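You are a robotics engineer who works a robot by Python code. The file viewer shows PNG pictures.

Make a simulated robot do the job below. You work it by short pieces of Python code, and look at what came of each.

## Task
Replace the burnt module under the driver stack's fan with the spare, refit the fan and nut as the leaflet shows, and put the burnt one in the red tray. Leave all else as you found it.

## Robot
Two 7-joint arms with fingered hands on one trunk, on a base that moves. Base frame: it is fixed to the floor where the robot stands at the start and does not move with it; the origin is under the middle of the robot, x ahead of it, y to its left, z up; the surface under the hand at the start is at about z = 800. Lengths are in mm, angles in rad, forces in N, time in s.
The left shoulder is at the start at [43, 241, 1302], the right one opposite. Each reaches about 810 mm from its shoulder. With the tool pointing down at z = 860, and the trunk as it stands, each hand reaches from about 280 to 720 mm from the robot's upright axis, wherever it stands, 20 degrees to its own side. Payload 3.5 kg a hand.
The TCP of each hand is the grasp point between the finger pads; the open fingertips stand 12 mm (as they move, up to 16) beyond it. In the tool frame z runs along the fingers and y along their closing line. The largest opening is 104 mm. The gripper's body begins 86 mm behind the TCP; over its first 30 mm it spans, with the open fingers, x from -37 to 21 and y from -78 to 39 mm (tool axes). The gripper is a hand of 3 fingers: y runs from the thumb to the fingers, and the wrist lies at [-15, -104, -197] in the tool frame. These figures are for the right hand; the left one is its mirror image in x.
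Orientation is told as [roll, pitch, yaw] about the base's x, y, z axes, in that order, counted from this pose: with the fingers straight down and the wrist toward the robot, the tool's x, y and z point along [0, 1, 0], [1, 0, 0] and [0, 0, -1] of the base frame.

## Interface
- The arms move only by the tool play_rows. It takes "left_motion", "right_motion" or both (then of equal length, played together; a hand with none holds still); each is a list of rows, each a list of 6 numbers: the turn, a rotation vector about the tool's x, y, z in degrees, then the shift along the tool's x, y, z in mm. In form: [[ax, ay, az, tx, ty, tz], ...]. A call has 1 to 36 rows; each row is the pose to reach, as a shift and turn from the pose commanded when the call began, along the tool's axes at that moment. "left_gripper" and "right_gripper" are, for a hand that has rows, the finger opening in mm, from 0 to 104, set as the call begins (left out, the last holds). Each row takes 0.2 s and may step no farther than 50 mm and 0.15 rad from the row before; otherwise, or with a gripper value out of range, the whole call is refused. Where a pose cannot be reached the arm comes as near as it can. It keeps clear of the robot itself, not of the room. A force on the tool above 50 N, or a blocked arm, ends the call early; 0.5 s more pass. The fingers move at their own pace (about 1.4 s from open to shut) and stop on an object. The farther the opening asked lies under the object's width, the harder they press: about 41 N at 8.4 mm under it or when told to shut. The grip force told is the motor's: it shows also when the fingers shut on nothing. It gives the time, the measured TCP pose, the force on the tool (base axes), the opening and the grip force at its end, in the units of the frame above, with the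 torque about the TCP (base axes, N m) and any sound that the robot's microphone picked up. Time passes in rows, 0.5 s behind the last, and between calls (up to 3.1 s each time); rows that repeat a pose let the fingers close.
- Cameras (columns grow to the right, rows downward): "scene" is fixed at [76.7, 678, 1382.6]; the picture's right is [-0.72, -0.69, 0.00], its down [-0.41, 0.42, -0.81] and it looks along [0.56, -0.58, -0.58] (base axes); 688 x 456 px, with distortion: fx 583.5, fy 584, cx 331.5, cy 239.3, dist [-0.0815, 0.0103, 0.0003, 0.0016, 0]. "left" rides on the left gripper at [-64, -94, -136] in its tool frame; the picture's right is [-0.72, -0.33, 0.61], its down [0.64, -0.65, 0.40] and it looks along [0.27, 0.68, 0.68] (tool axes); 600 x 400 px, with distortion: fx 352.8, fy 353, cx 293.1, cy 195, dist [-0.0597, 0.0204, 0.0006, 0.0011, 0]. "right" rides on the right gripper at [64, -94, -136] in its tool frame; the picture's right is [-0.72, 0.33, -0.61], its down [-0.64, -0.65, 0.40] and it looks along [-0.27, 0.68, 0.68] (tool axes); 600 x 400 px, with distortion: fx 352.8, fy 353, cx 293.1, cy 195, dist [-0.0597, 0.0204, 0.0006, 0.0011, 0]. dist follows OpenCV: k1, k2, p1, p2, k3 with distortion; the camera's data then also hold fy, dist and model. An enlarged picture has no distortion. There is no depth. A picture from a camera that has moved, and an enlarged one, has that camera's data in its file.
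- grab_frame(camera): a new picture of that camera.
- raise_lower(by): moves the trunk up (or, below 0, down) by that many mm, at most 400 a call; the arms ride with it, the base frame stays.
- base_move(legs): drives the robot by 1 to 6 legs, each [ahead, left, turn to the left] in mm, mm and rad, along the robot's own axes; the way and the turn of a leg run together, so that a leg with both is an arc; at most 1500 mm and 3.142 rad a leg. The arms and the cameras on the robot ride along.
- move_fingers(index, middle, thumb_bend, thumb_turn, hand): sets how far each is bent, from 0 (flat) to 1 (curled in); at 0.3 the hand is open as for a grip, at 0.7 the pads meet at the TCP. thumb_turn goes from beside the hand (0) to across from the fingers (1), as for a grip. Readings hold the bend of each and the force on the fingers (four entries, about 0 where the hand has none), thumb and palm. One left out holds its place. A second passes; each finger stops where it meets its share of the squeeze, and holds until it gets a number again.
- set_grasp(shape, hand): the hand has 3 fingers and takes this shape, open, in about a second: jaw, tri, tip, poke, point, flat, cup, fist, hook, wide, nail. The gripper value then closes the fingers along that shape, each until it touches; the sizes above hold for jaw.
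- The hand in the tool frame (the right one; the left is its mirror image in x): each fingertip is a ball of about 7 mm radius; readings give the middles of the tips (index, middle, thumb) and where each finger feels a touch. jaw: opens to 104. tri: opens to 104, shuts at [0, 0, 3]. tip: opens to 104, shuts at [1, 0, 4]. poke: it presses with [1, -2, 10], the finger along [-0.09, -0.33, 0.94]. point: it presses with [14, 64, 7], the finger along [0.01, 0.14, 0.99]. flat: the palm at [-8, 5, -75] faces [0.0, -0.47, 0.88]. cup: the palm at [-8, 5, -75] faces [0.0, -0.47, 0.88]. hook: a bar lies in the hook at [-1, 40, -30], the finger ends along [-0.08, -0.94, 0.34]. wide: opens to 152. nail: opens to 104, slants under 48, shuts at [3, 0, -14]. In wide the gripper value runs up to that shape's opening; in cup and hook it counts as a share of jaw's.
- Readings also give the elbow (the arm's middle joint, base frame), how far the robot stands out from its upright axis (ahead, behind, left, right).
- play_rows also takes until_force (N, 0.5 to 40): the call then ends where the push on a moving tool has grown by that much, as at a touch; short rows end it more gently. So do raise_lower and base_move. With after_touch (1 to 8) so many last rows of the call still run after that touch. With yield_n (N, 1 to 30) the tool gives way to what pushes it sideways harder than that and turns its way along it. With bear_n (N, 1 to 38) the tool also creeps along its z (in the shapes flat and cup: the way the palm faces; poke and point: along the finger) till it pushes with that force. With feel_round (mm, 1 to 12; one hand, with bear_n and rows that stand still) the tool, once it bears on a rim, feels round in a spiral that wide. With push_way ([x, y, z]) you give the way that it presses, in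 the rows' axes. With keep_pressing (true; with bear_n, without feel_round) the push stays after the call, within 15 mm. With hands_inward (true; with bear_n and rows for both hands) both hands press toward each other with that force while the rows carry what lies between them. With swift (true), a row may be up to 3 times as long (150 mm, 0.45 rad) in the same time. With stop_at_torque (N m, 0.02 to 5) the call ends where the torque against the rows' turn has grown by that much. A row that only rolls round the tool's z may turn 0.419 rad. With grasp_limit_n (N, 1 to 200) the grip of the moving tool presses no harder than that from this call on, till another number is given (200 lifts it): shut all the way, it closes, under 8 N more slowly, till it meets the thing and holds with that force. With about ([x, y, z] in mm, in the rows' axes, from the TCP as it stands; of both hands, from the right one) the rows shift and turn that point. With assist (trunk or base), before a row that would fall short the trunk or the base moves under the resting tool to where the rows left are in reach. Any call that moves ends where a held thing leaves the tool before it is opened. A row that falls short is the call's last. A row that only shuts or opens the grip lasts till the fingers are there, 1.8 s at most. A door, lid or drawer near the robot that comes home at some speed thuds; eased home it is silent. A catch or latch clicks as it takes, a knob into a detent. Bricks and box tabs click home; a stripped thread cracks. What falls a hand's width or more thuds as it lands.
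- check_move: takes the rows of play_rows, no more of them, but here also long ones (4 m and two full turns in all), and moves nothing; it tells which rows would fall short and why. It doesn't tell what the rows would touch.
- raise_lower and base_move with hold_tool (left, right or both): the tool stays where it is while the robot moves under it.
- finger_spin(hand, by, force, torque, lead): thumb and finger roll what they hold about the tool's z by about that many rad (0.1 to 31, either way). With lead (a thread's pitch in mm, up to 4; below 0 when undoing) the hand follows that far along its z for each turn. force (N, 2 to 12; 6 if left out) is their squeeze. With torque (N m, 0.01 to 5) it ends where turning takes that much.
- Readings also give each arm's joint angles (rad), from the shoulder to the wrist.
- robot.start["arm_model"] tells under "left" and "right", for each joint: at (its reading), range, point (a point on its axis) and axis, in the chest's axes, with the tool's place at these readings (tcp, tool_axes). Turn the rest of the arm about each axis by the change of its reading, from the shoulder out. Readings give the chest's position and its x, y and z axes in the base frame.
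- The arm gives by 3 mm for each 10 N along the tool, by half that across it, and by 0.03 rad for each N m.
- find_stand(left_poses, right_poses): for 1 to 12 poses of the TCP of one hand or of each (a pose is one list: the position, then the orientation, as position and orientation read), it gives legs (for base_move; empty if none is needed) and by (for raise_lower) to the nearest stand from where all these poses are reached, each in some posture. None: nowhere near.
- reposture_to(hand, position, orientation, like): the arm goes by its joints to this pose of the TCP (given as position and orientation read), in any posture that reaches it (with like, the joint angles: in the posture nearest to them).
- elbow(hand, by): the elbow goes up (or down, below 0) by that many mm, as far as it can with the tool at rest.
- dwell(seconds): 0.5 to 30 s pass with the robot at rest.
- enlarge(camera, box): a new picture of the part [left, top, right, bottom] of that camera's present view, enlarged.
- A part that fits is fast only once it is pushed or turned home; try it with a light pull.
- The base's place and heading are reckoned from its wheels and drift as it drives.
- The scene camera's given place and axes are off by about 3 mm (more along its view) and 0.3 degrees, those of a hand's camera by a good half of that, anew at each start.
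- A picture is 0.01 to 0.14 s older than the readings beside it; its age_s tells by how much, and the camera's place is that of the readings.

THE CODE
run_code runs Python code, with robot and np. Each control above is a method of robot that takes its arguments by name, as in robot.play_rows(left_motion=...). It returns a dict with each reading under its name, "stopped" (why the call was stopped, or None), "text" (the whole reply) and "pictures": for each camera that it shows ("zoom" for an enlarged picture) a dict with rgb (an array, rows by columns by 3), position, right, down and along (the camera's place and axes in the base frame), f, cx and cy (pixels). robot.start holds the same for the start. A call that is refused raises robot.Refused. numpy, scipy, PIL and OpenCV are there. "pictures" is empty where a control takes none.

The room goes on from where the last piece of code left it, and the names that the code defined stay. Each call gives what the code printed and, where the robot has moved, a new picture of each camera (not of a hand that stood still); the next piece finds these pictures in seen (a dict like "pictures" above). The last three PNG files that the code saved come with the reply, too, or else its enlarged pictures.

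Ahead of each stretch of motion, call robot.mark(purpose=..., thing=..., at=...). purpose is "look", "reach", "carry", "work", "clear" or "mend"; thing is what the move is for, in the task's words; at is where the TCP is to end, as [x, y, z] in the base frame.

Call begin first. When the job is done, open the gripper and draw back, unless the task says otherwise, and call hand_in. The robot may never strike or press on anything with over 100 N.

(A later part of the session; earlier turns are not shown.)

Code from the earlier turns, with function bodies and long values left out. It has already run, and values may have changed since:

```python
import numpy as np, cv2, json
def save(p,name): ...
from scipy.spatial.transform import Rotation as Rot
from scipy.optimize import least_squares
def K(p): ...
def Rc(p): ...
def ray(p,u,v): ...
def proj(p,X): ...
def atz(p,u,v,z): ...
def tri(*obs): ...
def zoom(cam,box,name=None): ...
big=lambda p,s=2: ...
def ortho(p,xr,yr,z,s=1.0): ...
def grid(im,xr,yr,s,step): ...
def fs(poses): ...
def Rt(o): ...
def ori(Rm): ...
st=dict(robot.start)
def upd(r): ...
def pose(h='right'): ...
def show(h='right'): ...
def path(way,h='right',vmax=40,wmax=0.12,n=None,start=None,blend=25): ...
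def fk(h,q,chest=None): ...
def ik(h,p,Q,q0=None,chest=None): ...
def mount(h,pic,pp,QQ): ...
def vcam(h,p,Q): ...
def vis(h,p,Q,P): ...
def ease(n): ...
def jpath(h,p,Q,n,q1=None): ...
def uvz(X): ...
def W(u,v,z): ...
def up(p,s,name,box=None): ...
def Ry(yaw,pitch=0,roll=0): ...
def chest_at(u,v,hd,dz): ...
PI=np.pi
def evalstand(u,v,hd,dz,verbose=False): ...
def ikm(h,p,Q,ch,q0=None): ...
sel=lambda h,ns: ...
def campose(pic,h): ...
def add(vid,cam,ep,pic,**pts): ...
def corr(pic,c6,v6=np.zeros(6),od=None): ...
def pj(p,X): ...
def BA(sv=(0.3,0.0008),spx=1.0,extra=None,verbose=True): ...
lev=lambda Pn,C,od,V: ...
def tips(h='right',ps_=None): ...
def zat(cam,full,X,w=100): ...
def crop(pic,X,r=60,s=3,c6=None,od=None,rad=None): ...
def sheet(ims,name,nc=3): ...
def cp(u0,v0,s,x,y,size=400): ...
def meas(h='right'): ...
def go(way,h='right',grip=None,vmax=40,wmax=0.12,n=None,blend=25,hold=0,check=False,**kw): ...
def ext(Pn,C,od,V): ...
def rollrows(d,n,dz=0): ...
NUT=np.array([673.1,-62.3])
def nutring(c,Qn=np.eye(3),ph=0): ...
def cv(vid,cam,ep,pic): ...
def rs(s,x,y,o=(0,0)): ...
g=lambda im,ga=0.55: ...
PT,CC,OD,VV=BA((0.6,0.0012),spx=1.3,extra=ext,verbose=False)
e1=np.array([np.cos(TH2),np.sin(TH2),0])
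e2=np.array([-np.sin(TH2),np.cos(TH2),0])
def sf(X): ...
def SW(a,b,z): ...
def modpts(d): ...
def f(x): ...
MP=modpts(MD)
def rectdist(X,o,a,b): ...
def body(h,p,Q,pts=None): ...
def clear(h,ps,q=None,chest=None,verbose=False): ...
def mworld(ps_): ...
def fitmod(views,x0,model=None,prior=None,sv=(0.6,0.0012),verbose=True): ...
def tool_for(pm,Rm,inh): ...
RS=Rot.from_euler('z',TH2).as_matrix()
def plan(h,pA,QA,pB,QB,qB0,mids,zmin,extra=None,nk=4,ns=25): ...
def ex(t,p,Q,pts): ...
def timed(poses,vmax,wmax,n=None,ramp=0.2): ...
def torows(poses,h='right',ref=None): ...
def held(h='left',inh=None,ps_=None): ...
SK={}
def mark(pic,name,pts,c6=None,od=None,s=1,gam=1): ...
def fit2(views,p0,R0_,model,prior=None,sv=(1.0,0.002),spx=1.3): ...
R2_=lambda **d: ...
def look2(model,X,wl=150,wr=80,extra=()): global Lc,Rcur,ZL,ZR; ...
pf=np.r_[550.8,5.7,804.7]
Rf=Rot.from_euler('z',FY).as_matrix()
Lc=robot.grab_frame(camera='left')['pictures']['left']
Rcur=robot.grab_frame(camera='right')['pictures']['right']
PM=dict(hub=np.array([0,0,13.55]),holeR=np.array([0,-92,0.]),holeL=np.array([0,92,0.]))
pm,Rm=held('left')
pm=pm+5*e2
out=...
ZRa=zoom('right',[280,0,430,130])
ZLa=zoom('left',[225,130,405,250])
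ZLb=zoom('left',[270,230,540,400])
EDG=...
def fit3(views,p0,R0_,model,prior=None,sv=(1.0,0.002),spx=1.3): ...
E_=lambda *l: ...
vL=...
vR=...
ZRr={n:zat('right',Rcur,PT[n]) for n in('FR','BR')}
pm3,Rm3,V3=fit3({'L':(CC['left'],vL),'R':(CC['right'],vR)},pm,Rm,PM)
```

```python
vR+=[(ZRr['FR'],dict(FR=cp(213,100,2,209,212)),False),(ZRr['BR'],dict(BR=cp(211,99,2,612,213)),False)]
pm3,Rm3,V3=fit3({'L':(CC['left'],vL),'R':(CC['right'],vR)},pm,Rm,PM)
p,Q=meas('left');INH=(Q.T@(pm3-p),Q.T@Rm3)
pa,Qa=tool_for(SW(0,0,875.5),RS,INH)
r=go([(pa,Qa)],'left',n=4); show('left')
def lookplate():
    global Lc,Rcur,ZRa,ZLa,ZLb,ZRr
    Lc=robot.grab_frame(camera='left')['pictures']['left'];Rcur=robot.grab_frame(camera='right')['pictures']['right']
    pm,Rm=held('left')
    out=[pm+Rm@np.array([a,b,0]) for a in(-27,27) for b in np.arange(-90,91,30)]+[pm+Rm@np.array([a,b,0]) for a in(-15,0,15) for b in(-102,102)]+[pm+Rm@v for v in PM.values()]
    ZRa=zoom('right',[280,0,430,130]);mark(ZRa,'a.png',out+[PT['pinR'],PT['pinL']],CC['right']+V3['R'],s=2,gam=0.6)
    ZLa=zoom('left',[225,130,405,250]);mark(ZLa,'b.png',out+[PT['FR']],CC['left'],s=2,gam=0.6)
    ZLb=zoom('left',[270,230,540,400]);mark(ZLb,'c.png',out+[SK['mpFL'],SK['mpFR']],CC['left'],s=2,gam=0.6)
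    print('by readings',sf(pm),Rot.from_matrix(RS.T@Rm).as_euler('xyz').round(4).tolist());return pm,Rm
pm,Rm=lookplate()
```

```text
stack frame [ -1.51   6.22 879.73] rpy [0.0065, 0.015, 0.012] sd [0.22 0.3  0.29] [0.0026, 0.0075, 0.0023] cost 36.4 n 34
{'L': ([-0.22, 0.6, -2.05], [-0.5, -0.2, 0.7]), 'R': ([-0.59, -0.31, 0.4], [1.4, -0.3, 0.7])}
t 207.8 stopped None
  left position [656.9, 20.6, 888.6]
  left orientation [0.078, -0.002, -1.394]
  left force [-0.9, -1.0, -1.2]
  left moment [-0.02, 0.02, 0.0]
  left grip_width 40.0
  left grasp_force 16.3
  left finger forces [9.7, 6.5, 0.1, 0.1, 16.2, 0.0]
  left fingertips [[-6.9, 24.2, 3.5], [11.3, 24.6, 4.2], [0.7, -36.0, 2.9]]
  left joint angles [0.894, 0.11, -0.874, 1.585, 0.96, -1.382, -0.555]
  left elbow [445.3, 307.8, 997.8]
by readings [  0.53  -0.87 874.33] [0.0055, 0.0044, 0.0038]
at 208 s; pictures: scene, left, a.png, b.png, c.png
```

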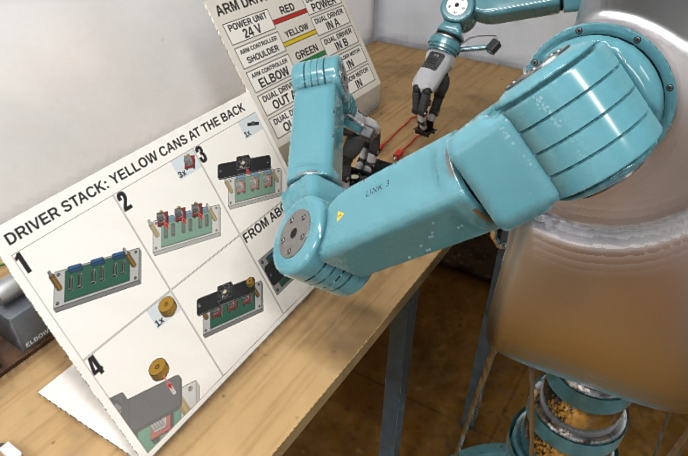

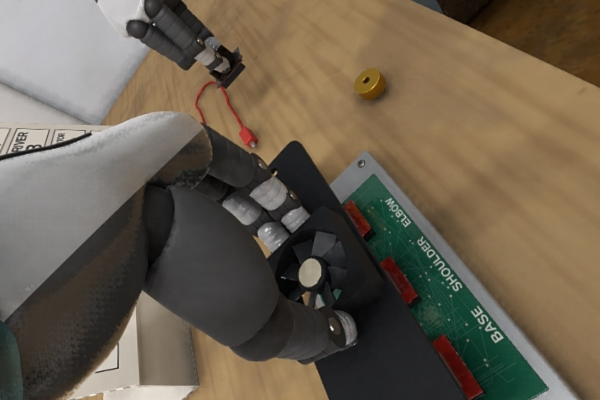

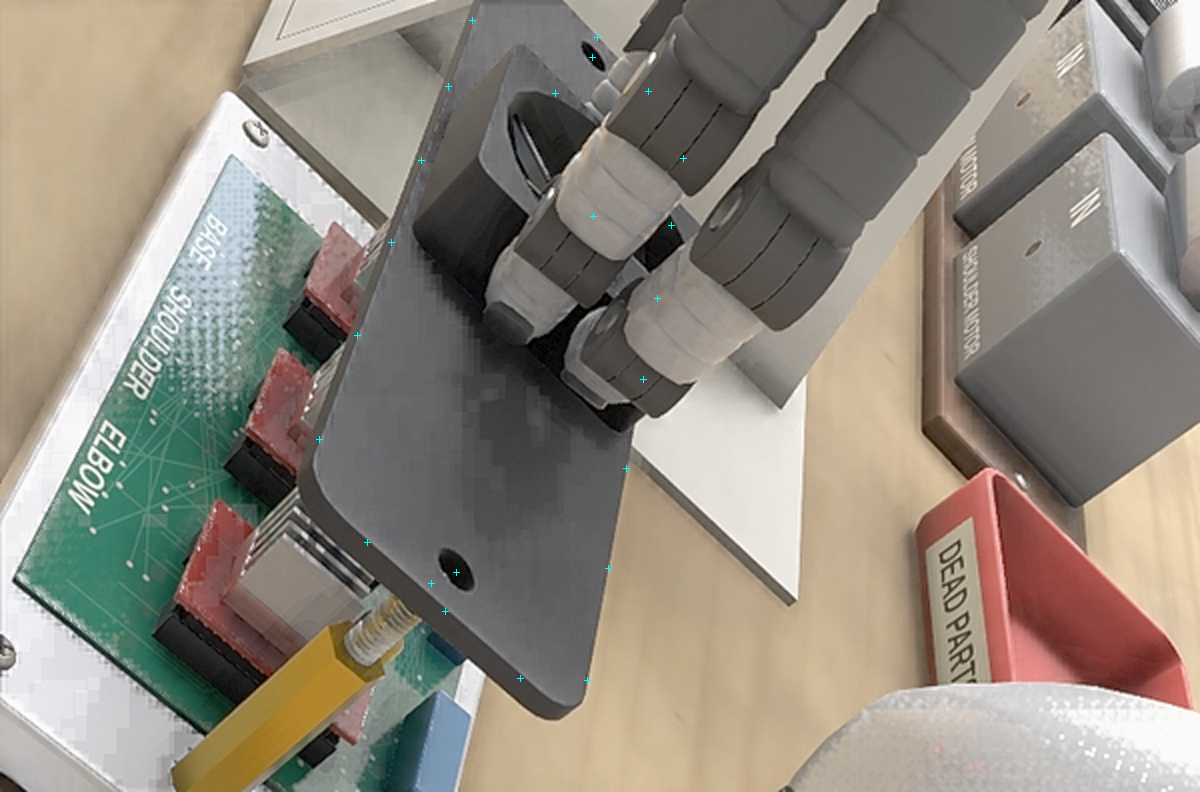

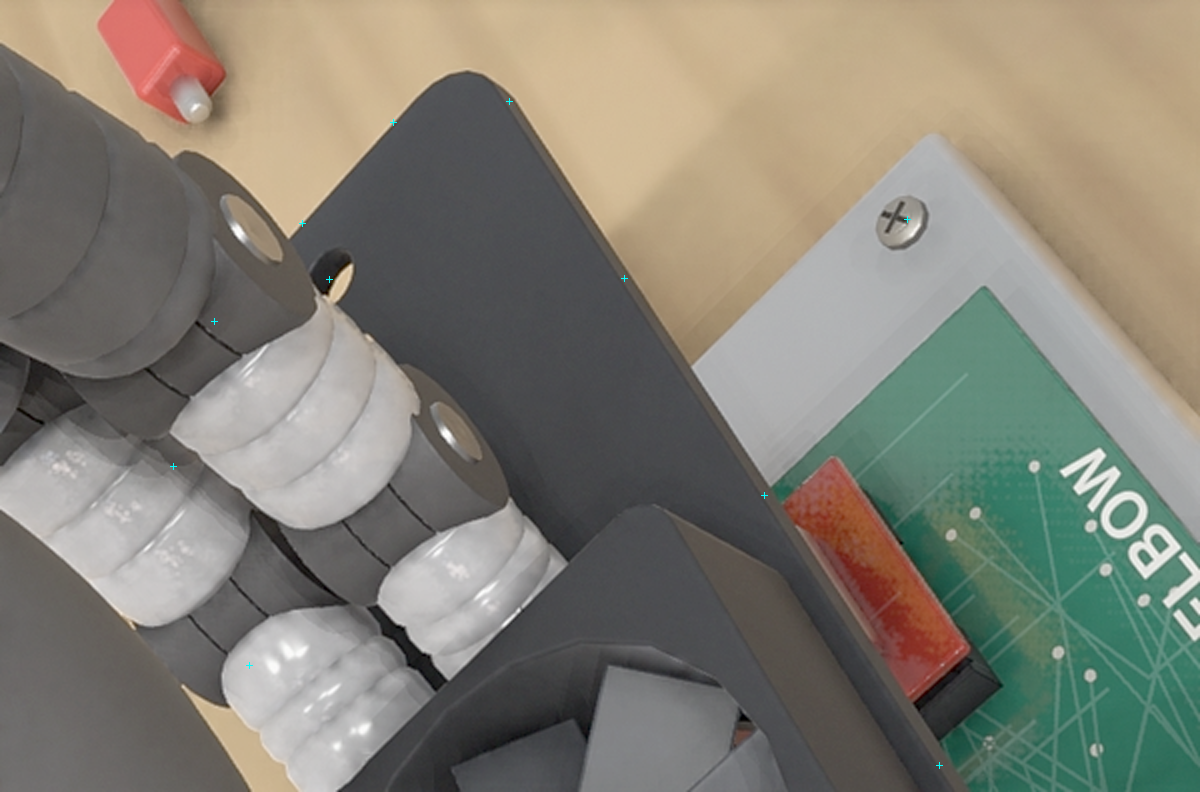

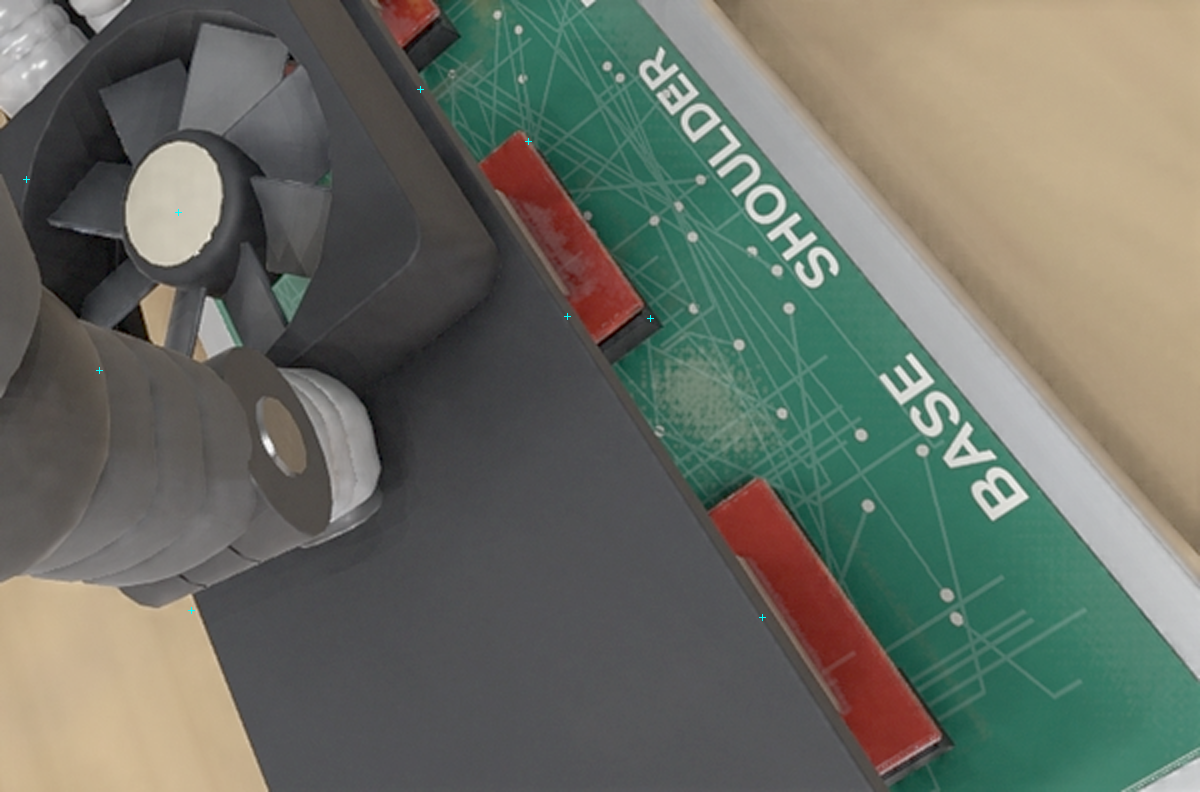

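```python
vL=[(ZLa,R2_(holeR=(333,277)),True),(ZLb,R2_(hub=(174,203)),True),(ZLa,R2_(FR=(895,215)),False),(ZLb,R2_(mpFR=(521,131),mpFL=(643,305)),False),
    (ZLa,E_(('right',300,228),('right',410,110),('frontb',520,108),('frontb',765,477)),'edge'),(ZLb,E_(('back',197,597),('back',268,790),('frontb',468,147),('frontb',888,790)),'edge')]
vR=[(ZRa,R2_(holeR=(457,570),holeL=(594,56)),True),(ZRa,R2_(pinR=(428,585),FL=(259,127),mpFL=(279,348),mpFR=(244,428),mpBR=(410,563)),False),
    (ZRa,E_(('back',632,440),('back',587,690),('rightb',325,529),('rightb',533,710)),'edge')]+vR[-2:]
pm4,Rm4,V4=fit3({'L':(CC['left'],vL),'R':(CC['right'],vR)},pm,Rm,PM)
print('holes',sf(pm4+Rm4@PM['holeR']),sf(pm4+Rm4@PM['holeL']),'pins',sf(PT['pinR']),sf(PT['pinL']))
```

```text
stack frame [  0.63   0.1  874.53] rpy [0.0046, 0.011, 0.0038] sd [0.22 0.29 0.29] [0.0026, 0.0076, 0.0023] cost 52.3 n 34
{'L': ([-0.02, 0.73, -3.36], [0.2, 0.6, 1.2]), 'R': ([-0.67, -0.24, 0.45], [1.6, -0.1, 0.7])}
holes [  0.97 -91.9  874.11] [  0.28  92.1  874.95] pins [  0.01 -91.93 869.37] [ -0.01  91.93 864.72]
at 208 s; pictures: none, as the robot has not moved
```

```python
p,Q=meas('left');INH=(Q.T@(pm4-p),Q.T@Rm4)
Rt_=Rot.from_euler('xyz',[0.002,0.005,0]).as_matrix()
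ps=[tool_for(SW(0,0,z),RS@Rt_,INH) for z in (874.3,873.3,872,870.5,868.5,866.5,864,861.5,859,857.5,856,854.5,853)]
r=upd(robot.play_rows(left_motion=torows(ps,'left',(p,Q)),until_force=3.5)); show('left'); print(r['text'][-60:])
pm,Rm=lookplate()
```

```text
t 211.2 stopped stopped in row 13 (left hand): the force on the tool changed by as much as was asked; the commanded pose now lies on the row's line, as far along as the tool got
  left position [657.2, 20.9, 869.8]
  left orientation [0.094, -0.007, -1.394]
  left force [-0.3, -0.4, 0.6]
  left moment [0.0, 0.01, 0.06]
  left grip_width 40.8
  left grasp_force 15.9
  left finger forces [9.6, 7.2, 0.1, 0.0, 16.8, 0.1]
  left fingertips [[-5.1, 22.7, 4.8], [10.7, 23.1, 2.5], [0.4, -35.2, 3.0]]
  left joint angles [0.86, 0.12, -0.888, 1.574, 0.939, -1.333, -0.583]
  left elbow [437.5, 309.4, 992.0]
ose now lies on the row's line, as far along as the tool got
by readings [  0.13   0.18 855.97] [-0.0014, -0.0053, 0.0036]
at 211 s; pictures: scene, left, a.png, b.png, c.png
```

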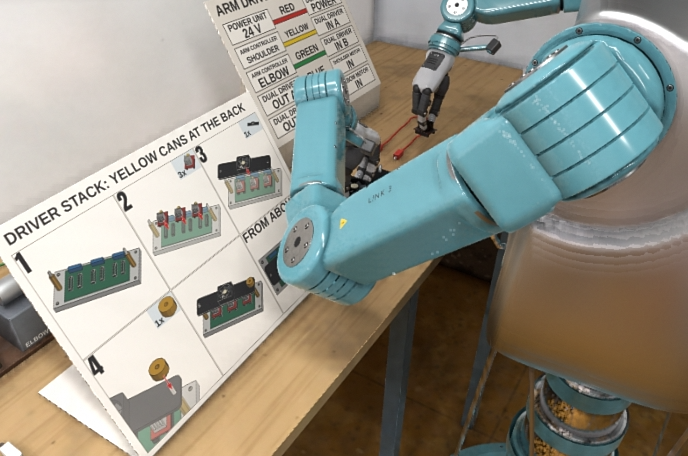

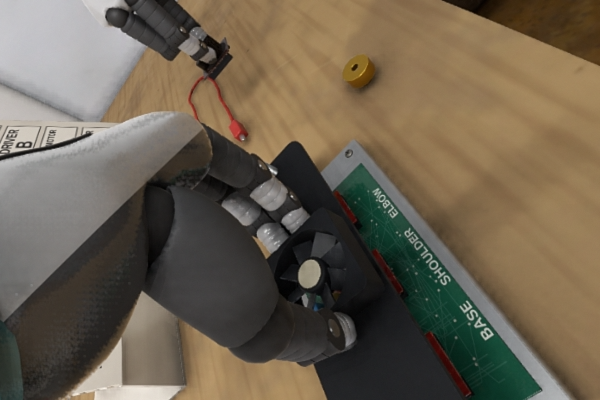

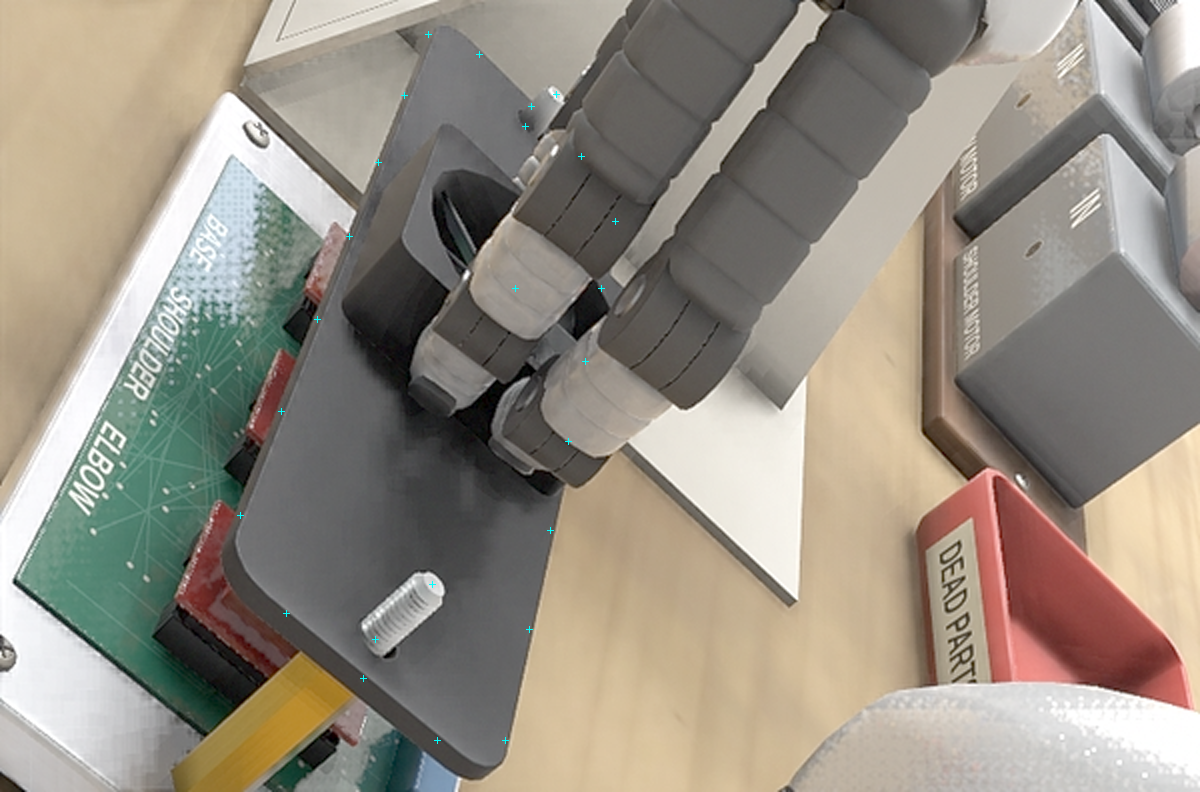

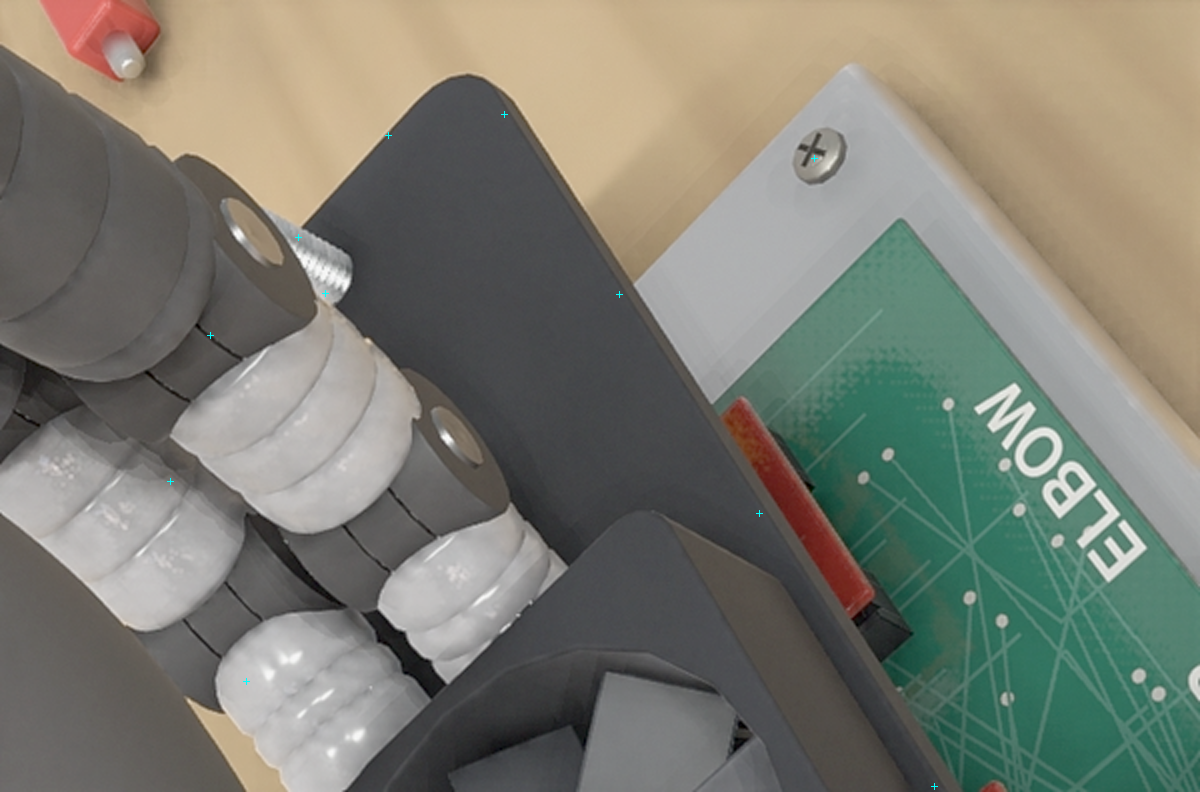

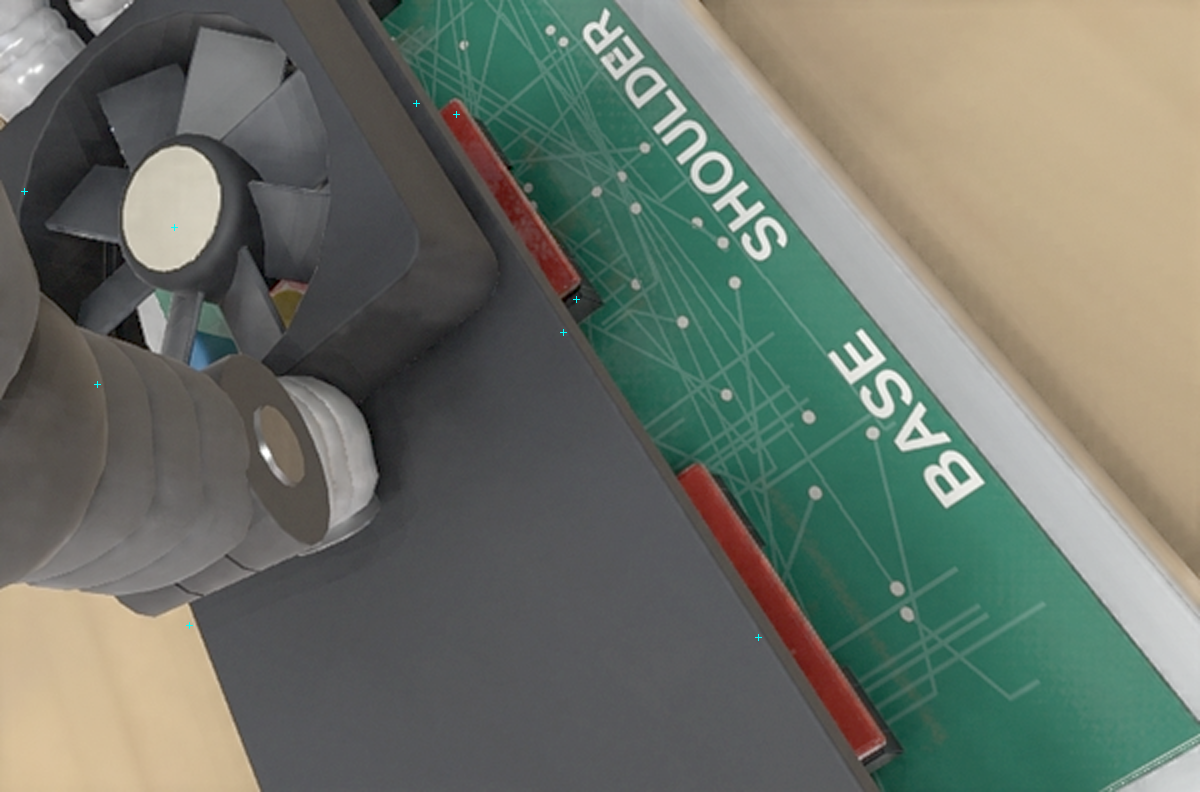

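```python
Lc=robot.grab_frame(camera='left')['pictures']['left'];Rcur=robot.grab_frame(camera='right')['pictures']['right']
N0=np.array([599.2,-141.3,817.5]);ZnL=zat('left',Lc,N0);ZnR=zat('right',Rcur,N0)
mark(ZnL,'a.png',[N0],CC['left'],s=2);mark(ZnR,'b.png',[N0],CC['right']+V4['R'],s=2)
p,Q=meas('left')
for y in (-1.0,-0.8):
    QN=Rt([0,0,y]);ps=path([(p+[0,0,36],None),(np.r_[N0[:2]+[5,25],880],QN),(np.r_[N0[:2],850],QN),(np.r_[N0[:2],815],QN)],'left',vmax=30,start=(p,Q))
    ps+=path([(np.r_[N0[:2],880],QN),(np.r_[NUT,895],Rt([0,0,0.25])),(np.r_[NUT,876],None)],'left',vmax=40,wmax=0.3,start=ps[-1])
    ps+=[(np.r_[NUT,874],Rt([0,0,a])) for a in np.linspace(0.25,-1.85,8)[1:]]
    print(len(ps),robot.check_move(left_motion=torows(ps,'left',(p,Q)))['text']);clear('left',ps)
```

```text
27 every row is in reach
left fingertips at the last pose, as now bent (base frame): [[661.0, -82.0, 870.0], [677.0, -86.0, 871.0], [684.0, -27.0, 871.0]]
[(42, ('wrist', 'leaf'), 0), (55, ('j7', 'leaf'), 0), (56, ('fore', 'leaf'), 0), (71, ('palm2', 'leaf'), 0), (81, ('thumb', 'leaf'), 0)]
27 every row is in reach
left fingertips at the last pose, as now bent (base frame): [[661.0, -82.0, 870.0], [677.0, -86.0, 871.0], [684.0, -27.0, 871.0]]
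[(42, ('wrist', 'leaf'), 0), (55, ('j7', 'leaf'), 0), (56, ('fore', 'leaf'), 0), (71, ('palm2', 'leaf'), 0), (81, ('thumb', 'leaf'), 0)]
at 211 s; pictures: scene, a.png, b.png
```

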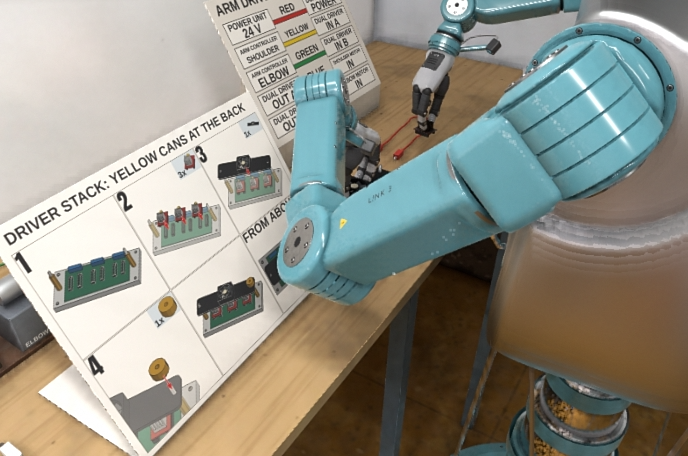

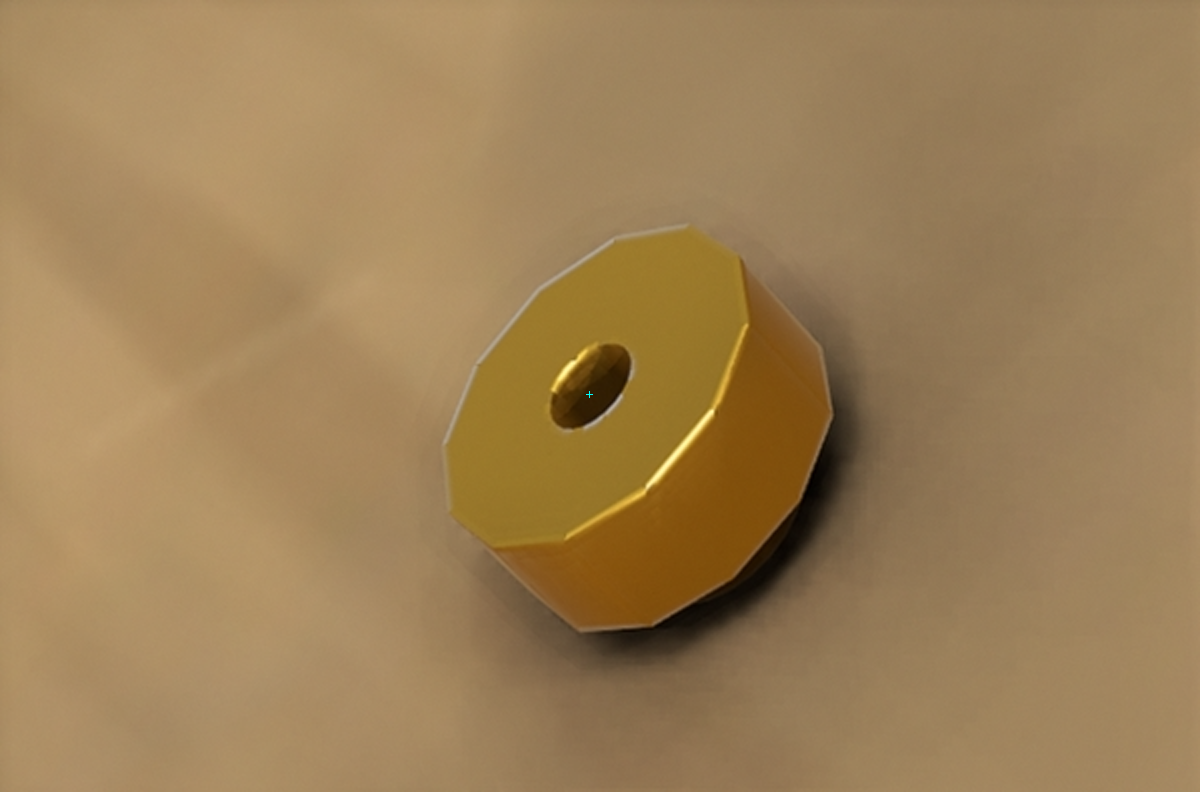

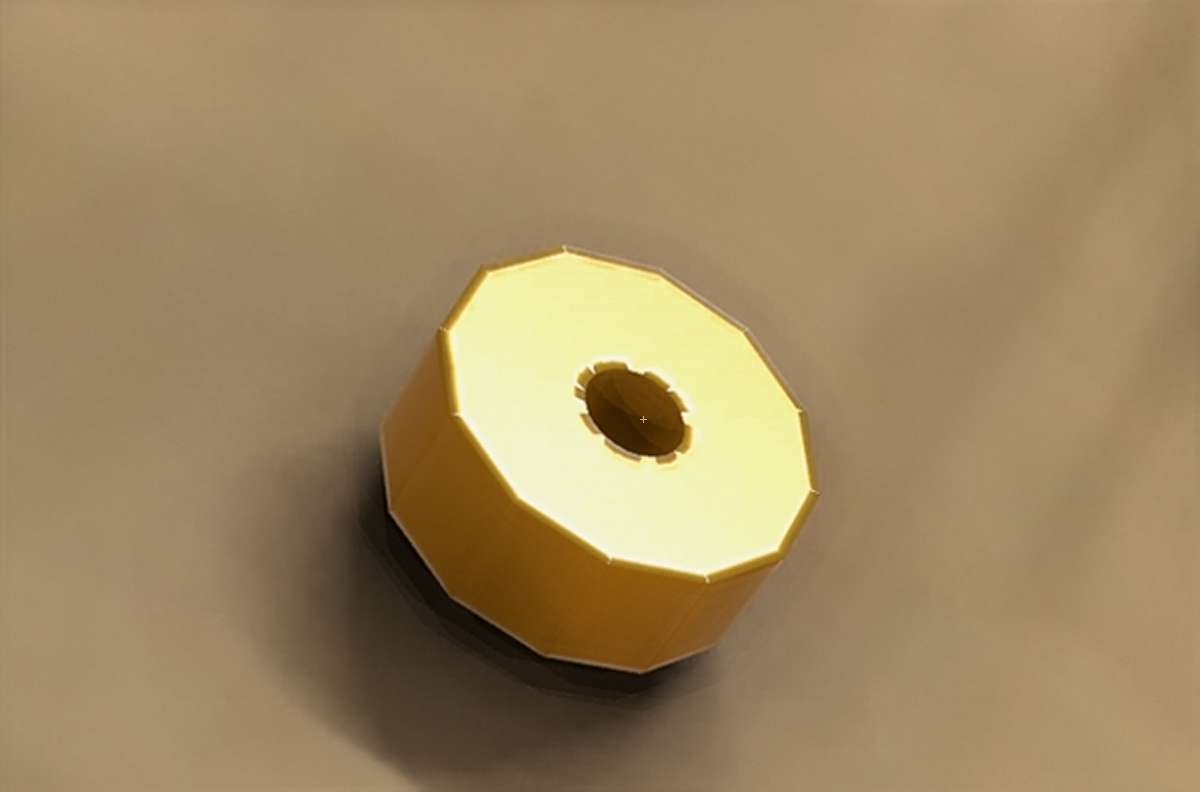

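```python
cR=corr(ZnR,CC['right'],V4['R']);cL=corr(ZnL,CC['left'])
vs=np.array([atz(cR,*rs(2,*v),817.3) for v in((565,247),(660,270),(747,330),(804,410),(818,492),(782,557),(707,582),(610,561),(515,500),(455,413),(442,328),(483,267))])
c=vs.mean(0);an=np.arctan2(vs[:,1]-c[1],vs[:,0]-c[0]);ph=np.angle(np.mean(np.exp(12j*an)))/12
print(c,np.linalg.norm(vs-c,axis=1).mean(),ph,tri((cR,*rs(2,636,412)),(cL,*rs(2,591,387))))
cands=ph+PI/12+np.arange(-6,3)*PI/6;YN=cands[np.argmin(abs(cands+0.9))];print(YN)
N0=np.r_[(c[:2]+tri((cR,*rs(2,636,412)),(cL,*rs(2,591,387)))[0][:2])/2,817.4];QN=Rt([0,0,YN])
p,Q=meas('left')
robot.mark(purpose='clear',thing='fan',at=list(np.r_[N0[:2]+[5,20],885]))
ps=[(p,Q)]*3+path([(p+[0,0,42],None),(np.r_[N0[:2]+[5,20],885],QN)],'left',vmax=28,start=(p,Q),blend=25)
print([sf(a).round().tolist() for a,b in ps])
r=upd(robot.play_rows(left_motion=torows(ps,'left',(p,Q)),left_gripper=70)); print(r['stopped'],r['text'][-40:])
robot.mark(purpose='reach',thing='nut',at=[N0[0],N0[1],815.5])
r=upd(robot.set_grasp(shape='tip',hand='left'))
r=go([(np.r_[N0[:2],858],QN),(np.r_[N0[:2],838],QN)],'left',grip=42,vmax=11,blend=14); show('left'); print(meas('left')[0],N0)
Lc=robot.grab_frame(camera='left')['pictures']['left'];Rcur=robot.grab_frame(camera='right')['pictures']['right']
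ZnL=zat('left',Lc,N0+[0,0,8],160);ZnR=zat('right',Rcur,N0+[0,0,10],140)
mark(ZnL,'a.png',[N0]+tips('left',meas('left')),CC['left'],s=2);mark(ZnR,'b.png',[N0]+tips('left',meas('left')),CC['right']+V4['R'],s=2)
```

```text
[ 598.54 -141.14  817.3 ] 12.827284923168564 -0.02502774922334107 (array([ 598.71, -141.46,  817.74]), array([0.07, 0.07]))
-0.8104259126207893
[[-1.0, -8.0, 869.0], [-1.0, -8.0, 869.0], [-1.0, -8.0, 869.0], [-1.0, -8.0, 876.0], [-1.0, -8.0, 894.0], [-10.0, -24.0, 908.0], [-25.0, -47.0, 903.0], [-39.0, -70.0, 899.0], [-53.0, -94.0, 894.0], [-67.0, -116.0, 889.0], [-77.0, -132.0, 886.0], [-80.0, -137.0, 885.0]]
None 895, -0.0001], [0.1267, 0.0185, 0.9918]]
t 217.9 stopped None
  left position [599.5, -141.3, 836.9]
  left orientation [0.0, 0.001, -0.81]
  left force [0.9, -0.2, 0.1]
  left moment [0.01, 0.01, 0.03]
  left grip_width 41.4
  left grasp_force 0.0
  left finger forces [0.1, 0.0, 0.0, 0.1, 0.0, 0.0]
  left fingertips [[-0.2, 28.2, 3.5], [9.7, -4.4, -46.4], [-0.7, -28.8, 3.2]]
  left joint angles [1.063, -0.183, -1.51, 1.428, 0.531, -1.121, 0.689]
  left elbow [472.9, 212.9, 1029.8]
[ 599.22 -142.02  836.52] [ 598.63 -141.3   817.4 ]
at 218 s; pictures: scene, left, a.png, b.png
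```

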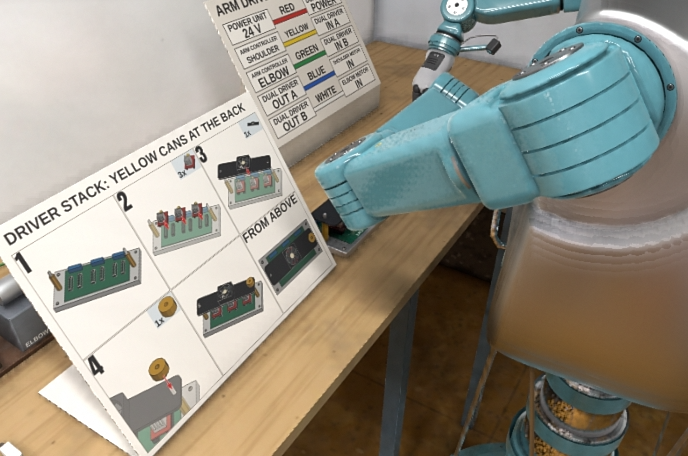

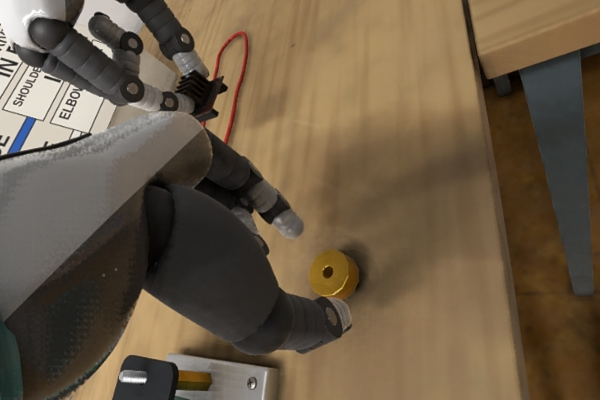

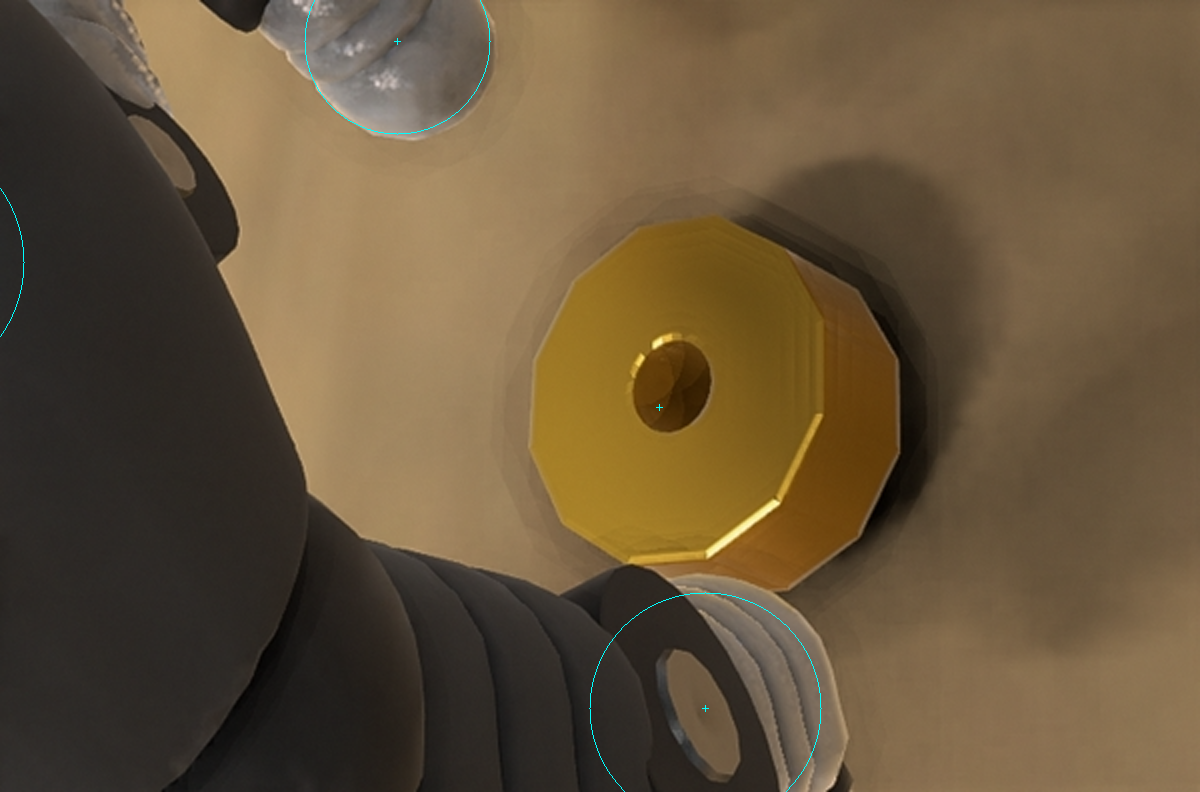

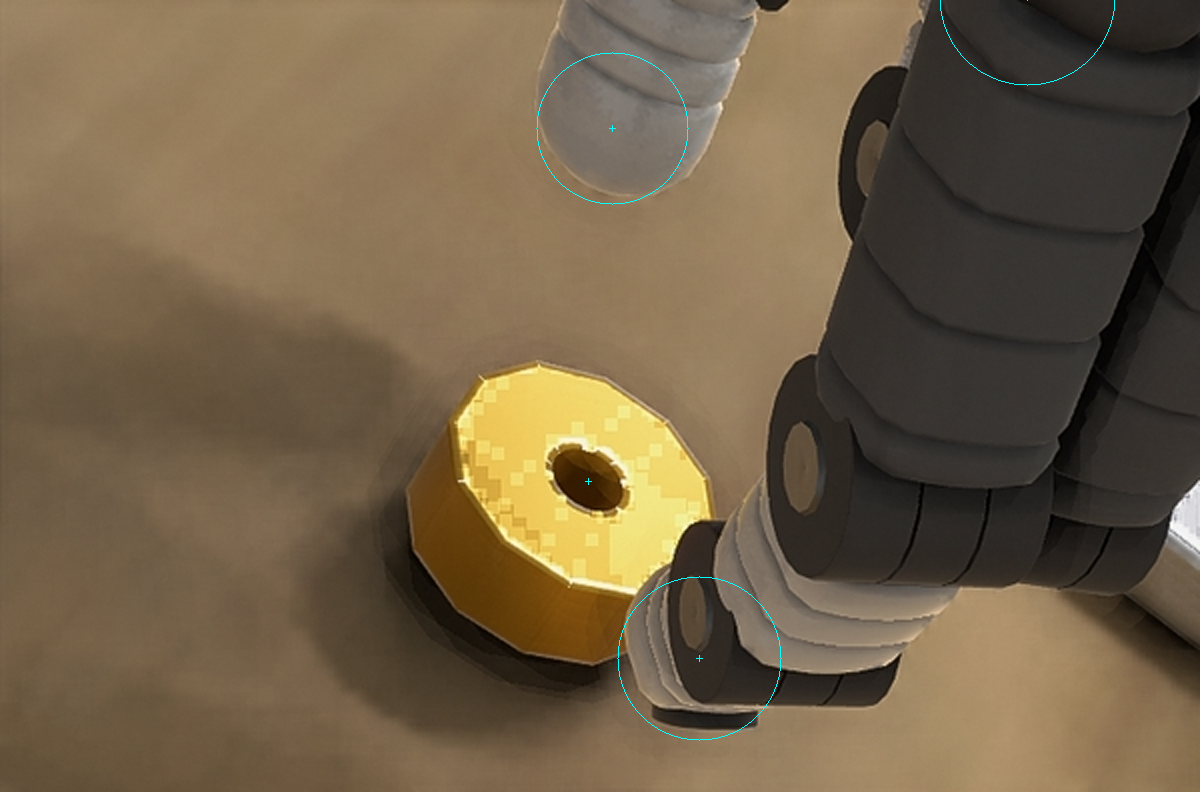

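```python
p,Q=meas('left');d=np.array([-1.0,-0.3,-21.2])
ps=path([(p+d,Q)],'left',vmax=7,start=(p,Q))
r=upd(robot.play_rows(left_motion=torows(ps,'left',(p,Q)))); show('left');print(meas('left')[0])
r=upd(robot.play_rows(left_motion=[[0]*6],left_gripper=0,grasp_limit_n=10)); show('left')
Lc=robot.grab_frame(camera='left')['pictures']['left'];Rcur=robot.grab_frame(camera='right')['pictures']['right']
ZnL=zat('left',Lc,N0,130);ZnR=zat('right',Rcur,N0,120)
mark(ZnL,'a.png',[N0]+tips('left',meas('left')),CC['left'],s=2);mark(ZnR,'b.png',[N0]+tips('left',meas('left')),CC['right']+V4['R'],s=2)
```

```text
t 219.1 stopped None
  left position [599.2, -141.4, 816.0]
  left orientation [0.0, 0.001, -0.81]
  left force [0.2, 0.4, -0.4]
  left moment [0.0, -0.03, 0.01]
  left grip_width 41.4
  left grasp_force 0.0
  left finger forces [0.1, 0.1, 0.1, 0.0, 0.0, 0.0]
  left fingertips [[-0.2, 28.2, 3.5], [9.7, -4.4, -46.4], [-0.7, -28.8, 3.2]]
  left joint angles [1.028, -0.183, -1.531, 1.388, 0.503, -1.075, 0.686]
  left elbow [467.4, 216.2, 1024.4]
[ 598.56 -141.18  815.71]
t 220.8 stopped None
  left position [599.0, -141.5, 816.0]
  left orientation [0.0, 0.001, -0.81]
  left force [0.4, -0.6, -1.1]
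  left moment [-0.01, 0.0, -0.02]
  left grip_width 20.6
  left grasp_force 9.9
  left finger forces [9.3, 0.0, 0.0, 0.0, 9.2, 0.0]
  left fingertips [[-1.1, 14.8, 4.4], [8.9, -3.3, -51.4], [-0.2, -20.2, 4.3]]
  left joint angles [1.028, -0.183, -1.531, 1.388, 0.501, -1.075, 0.686]
  left elbow [467.4, 216.2, 1024.4]
at 221 s; pictures: scene, left, a.png, b.png
```

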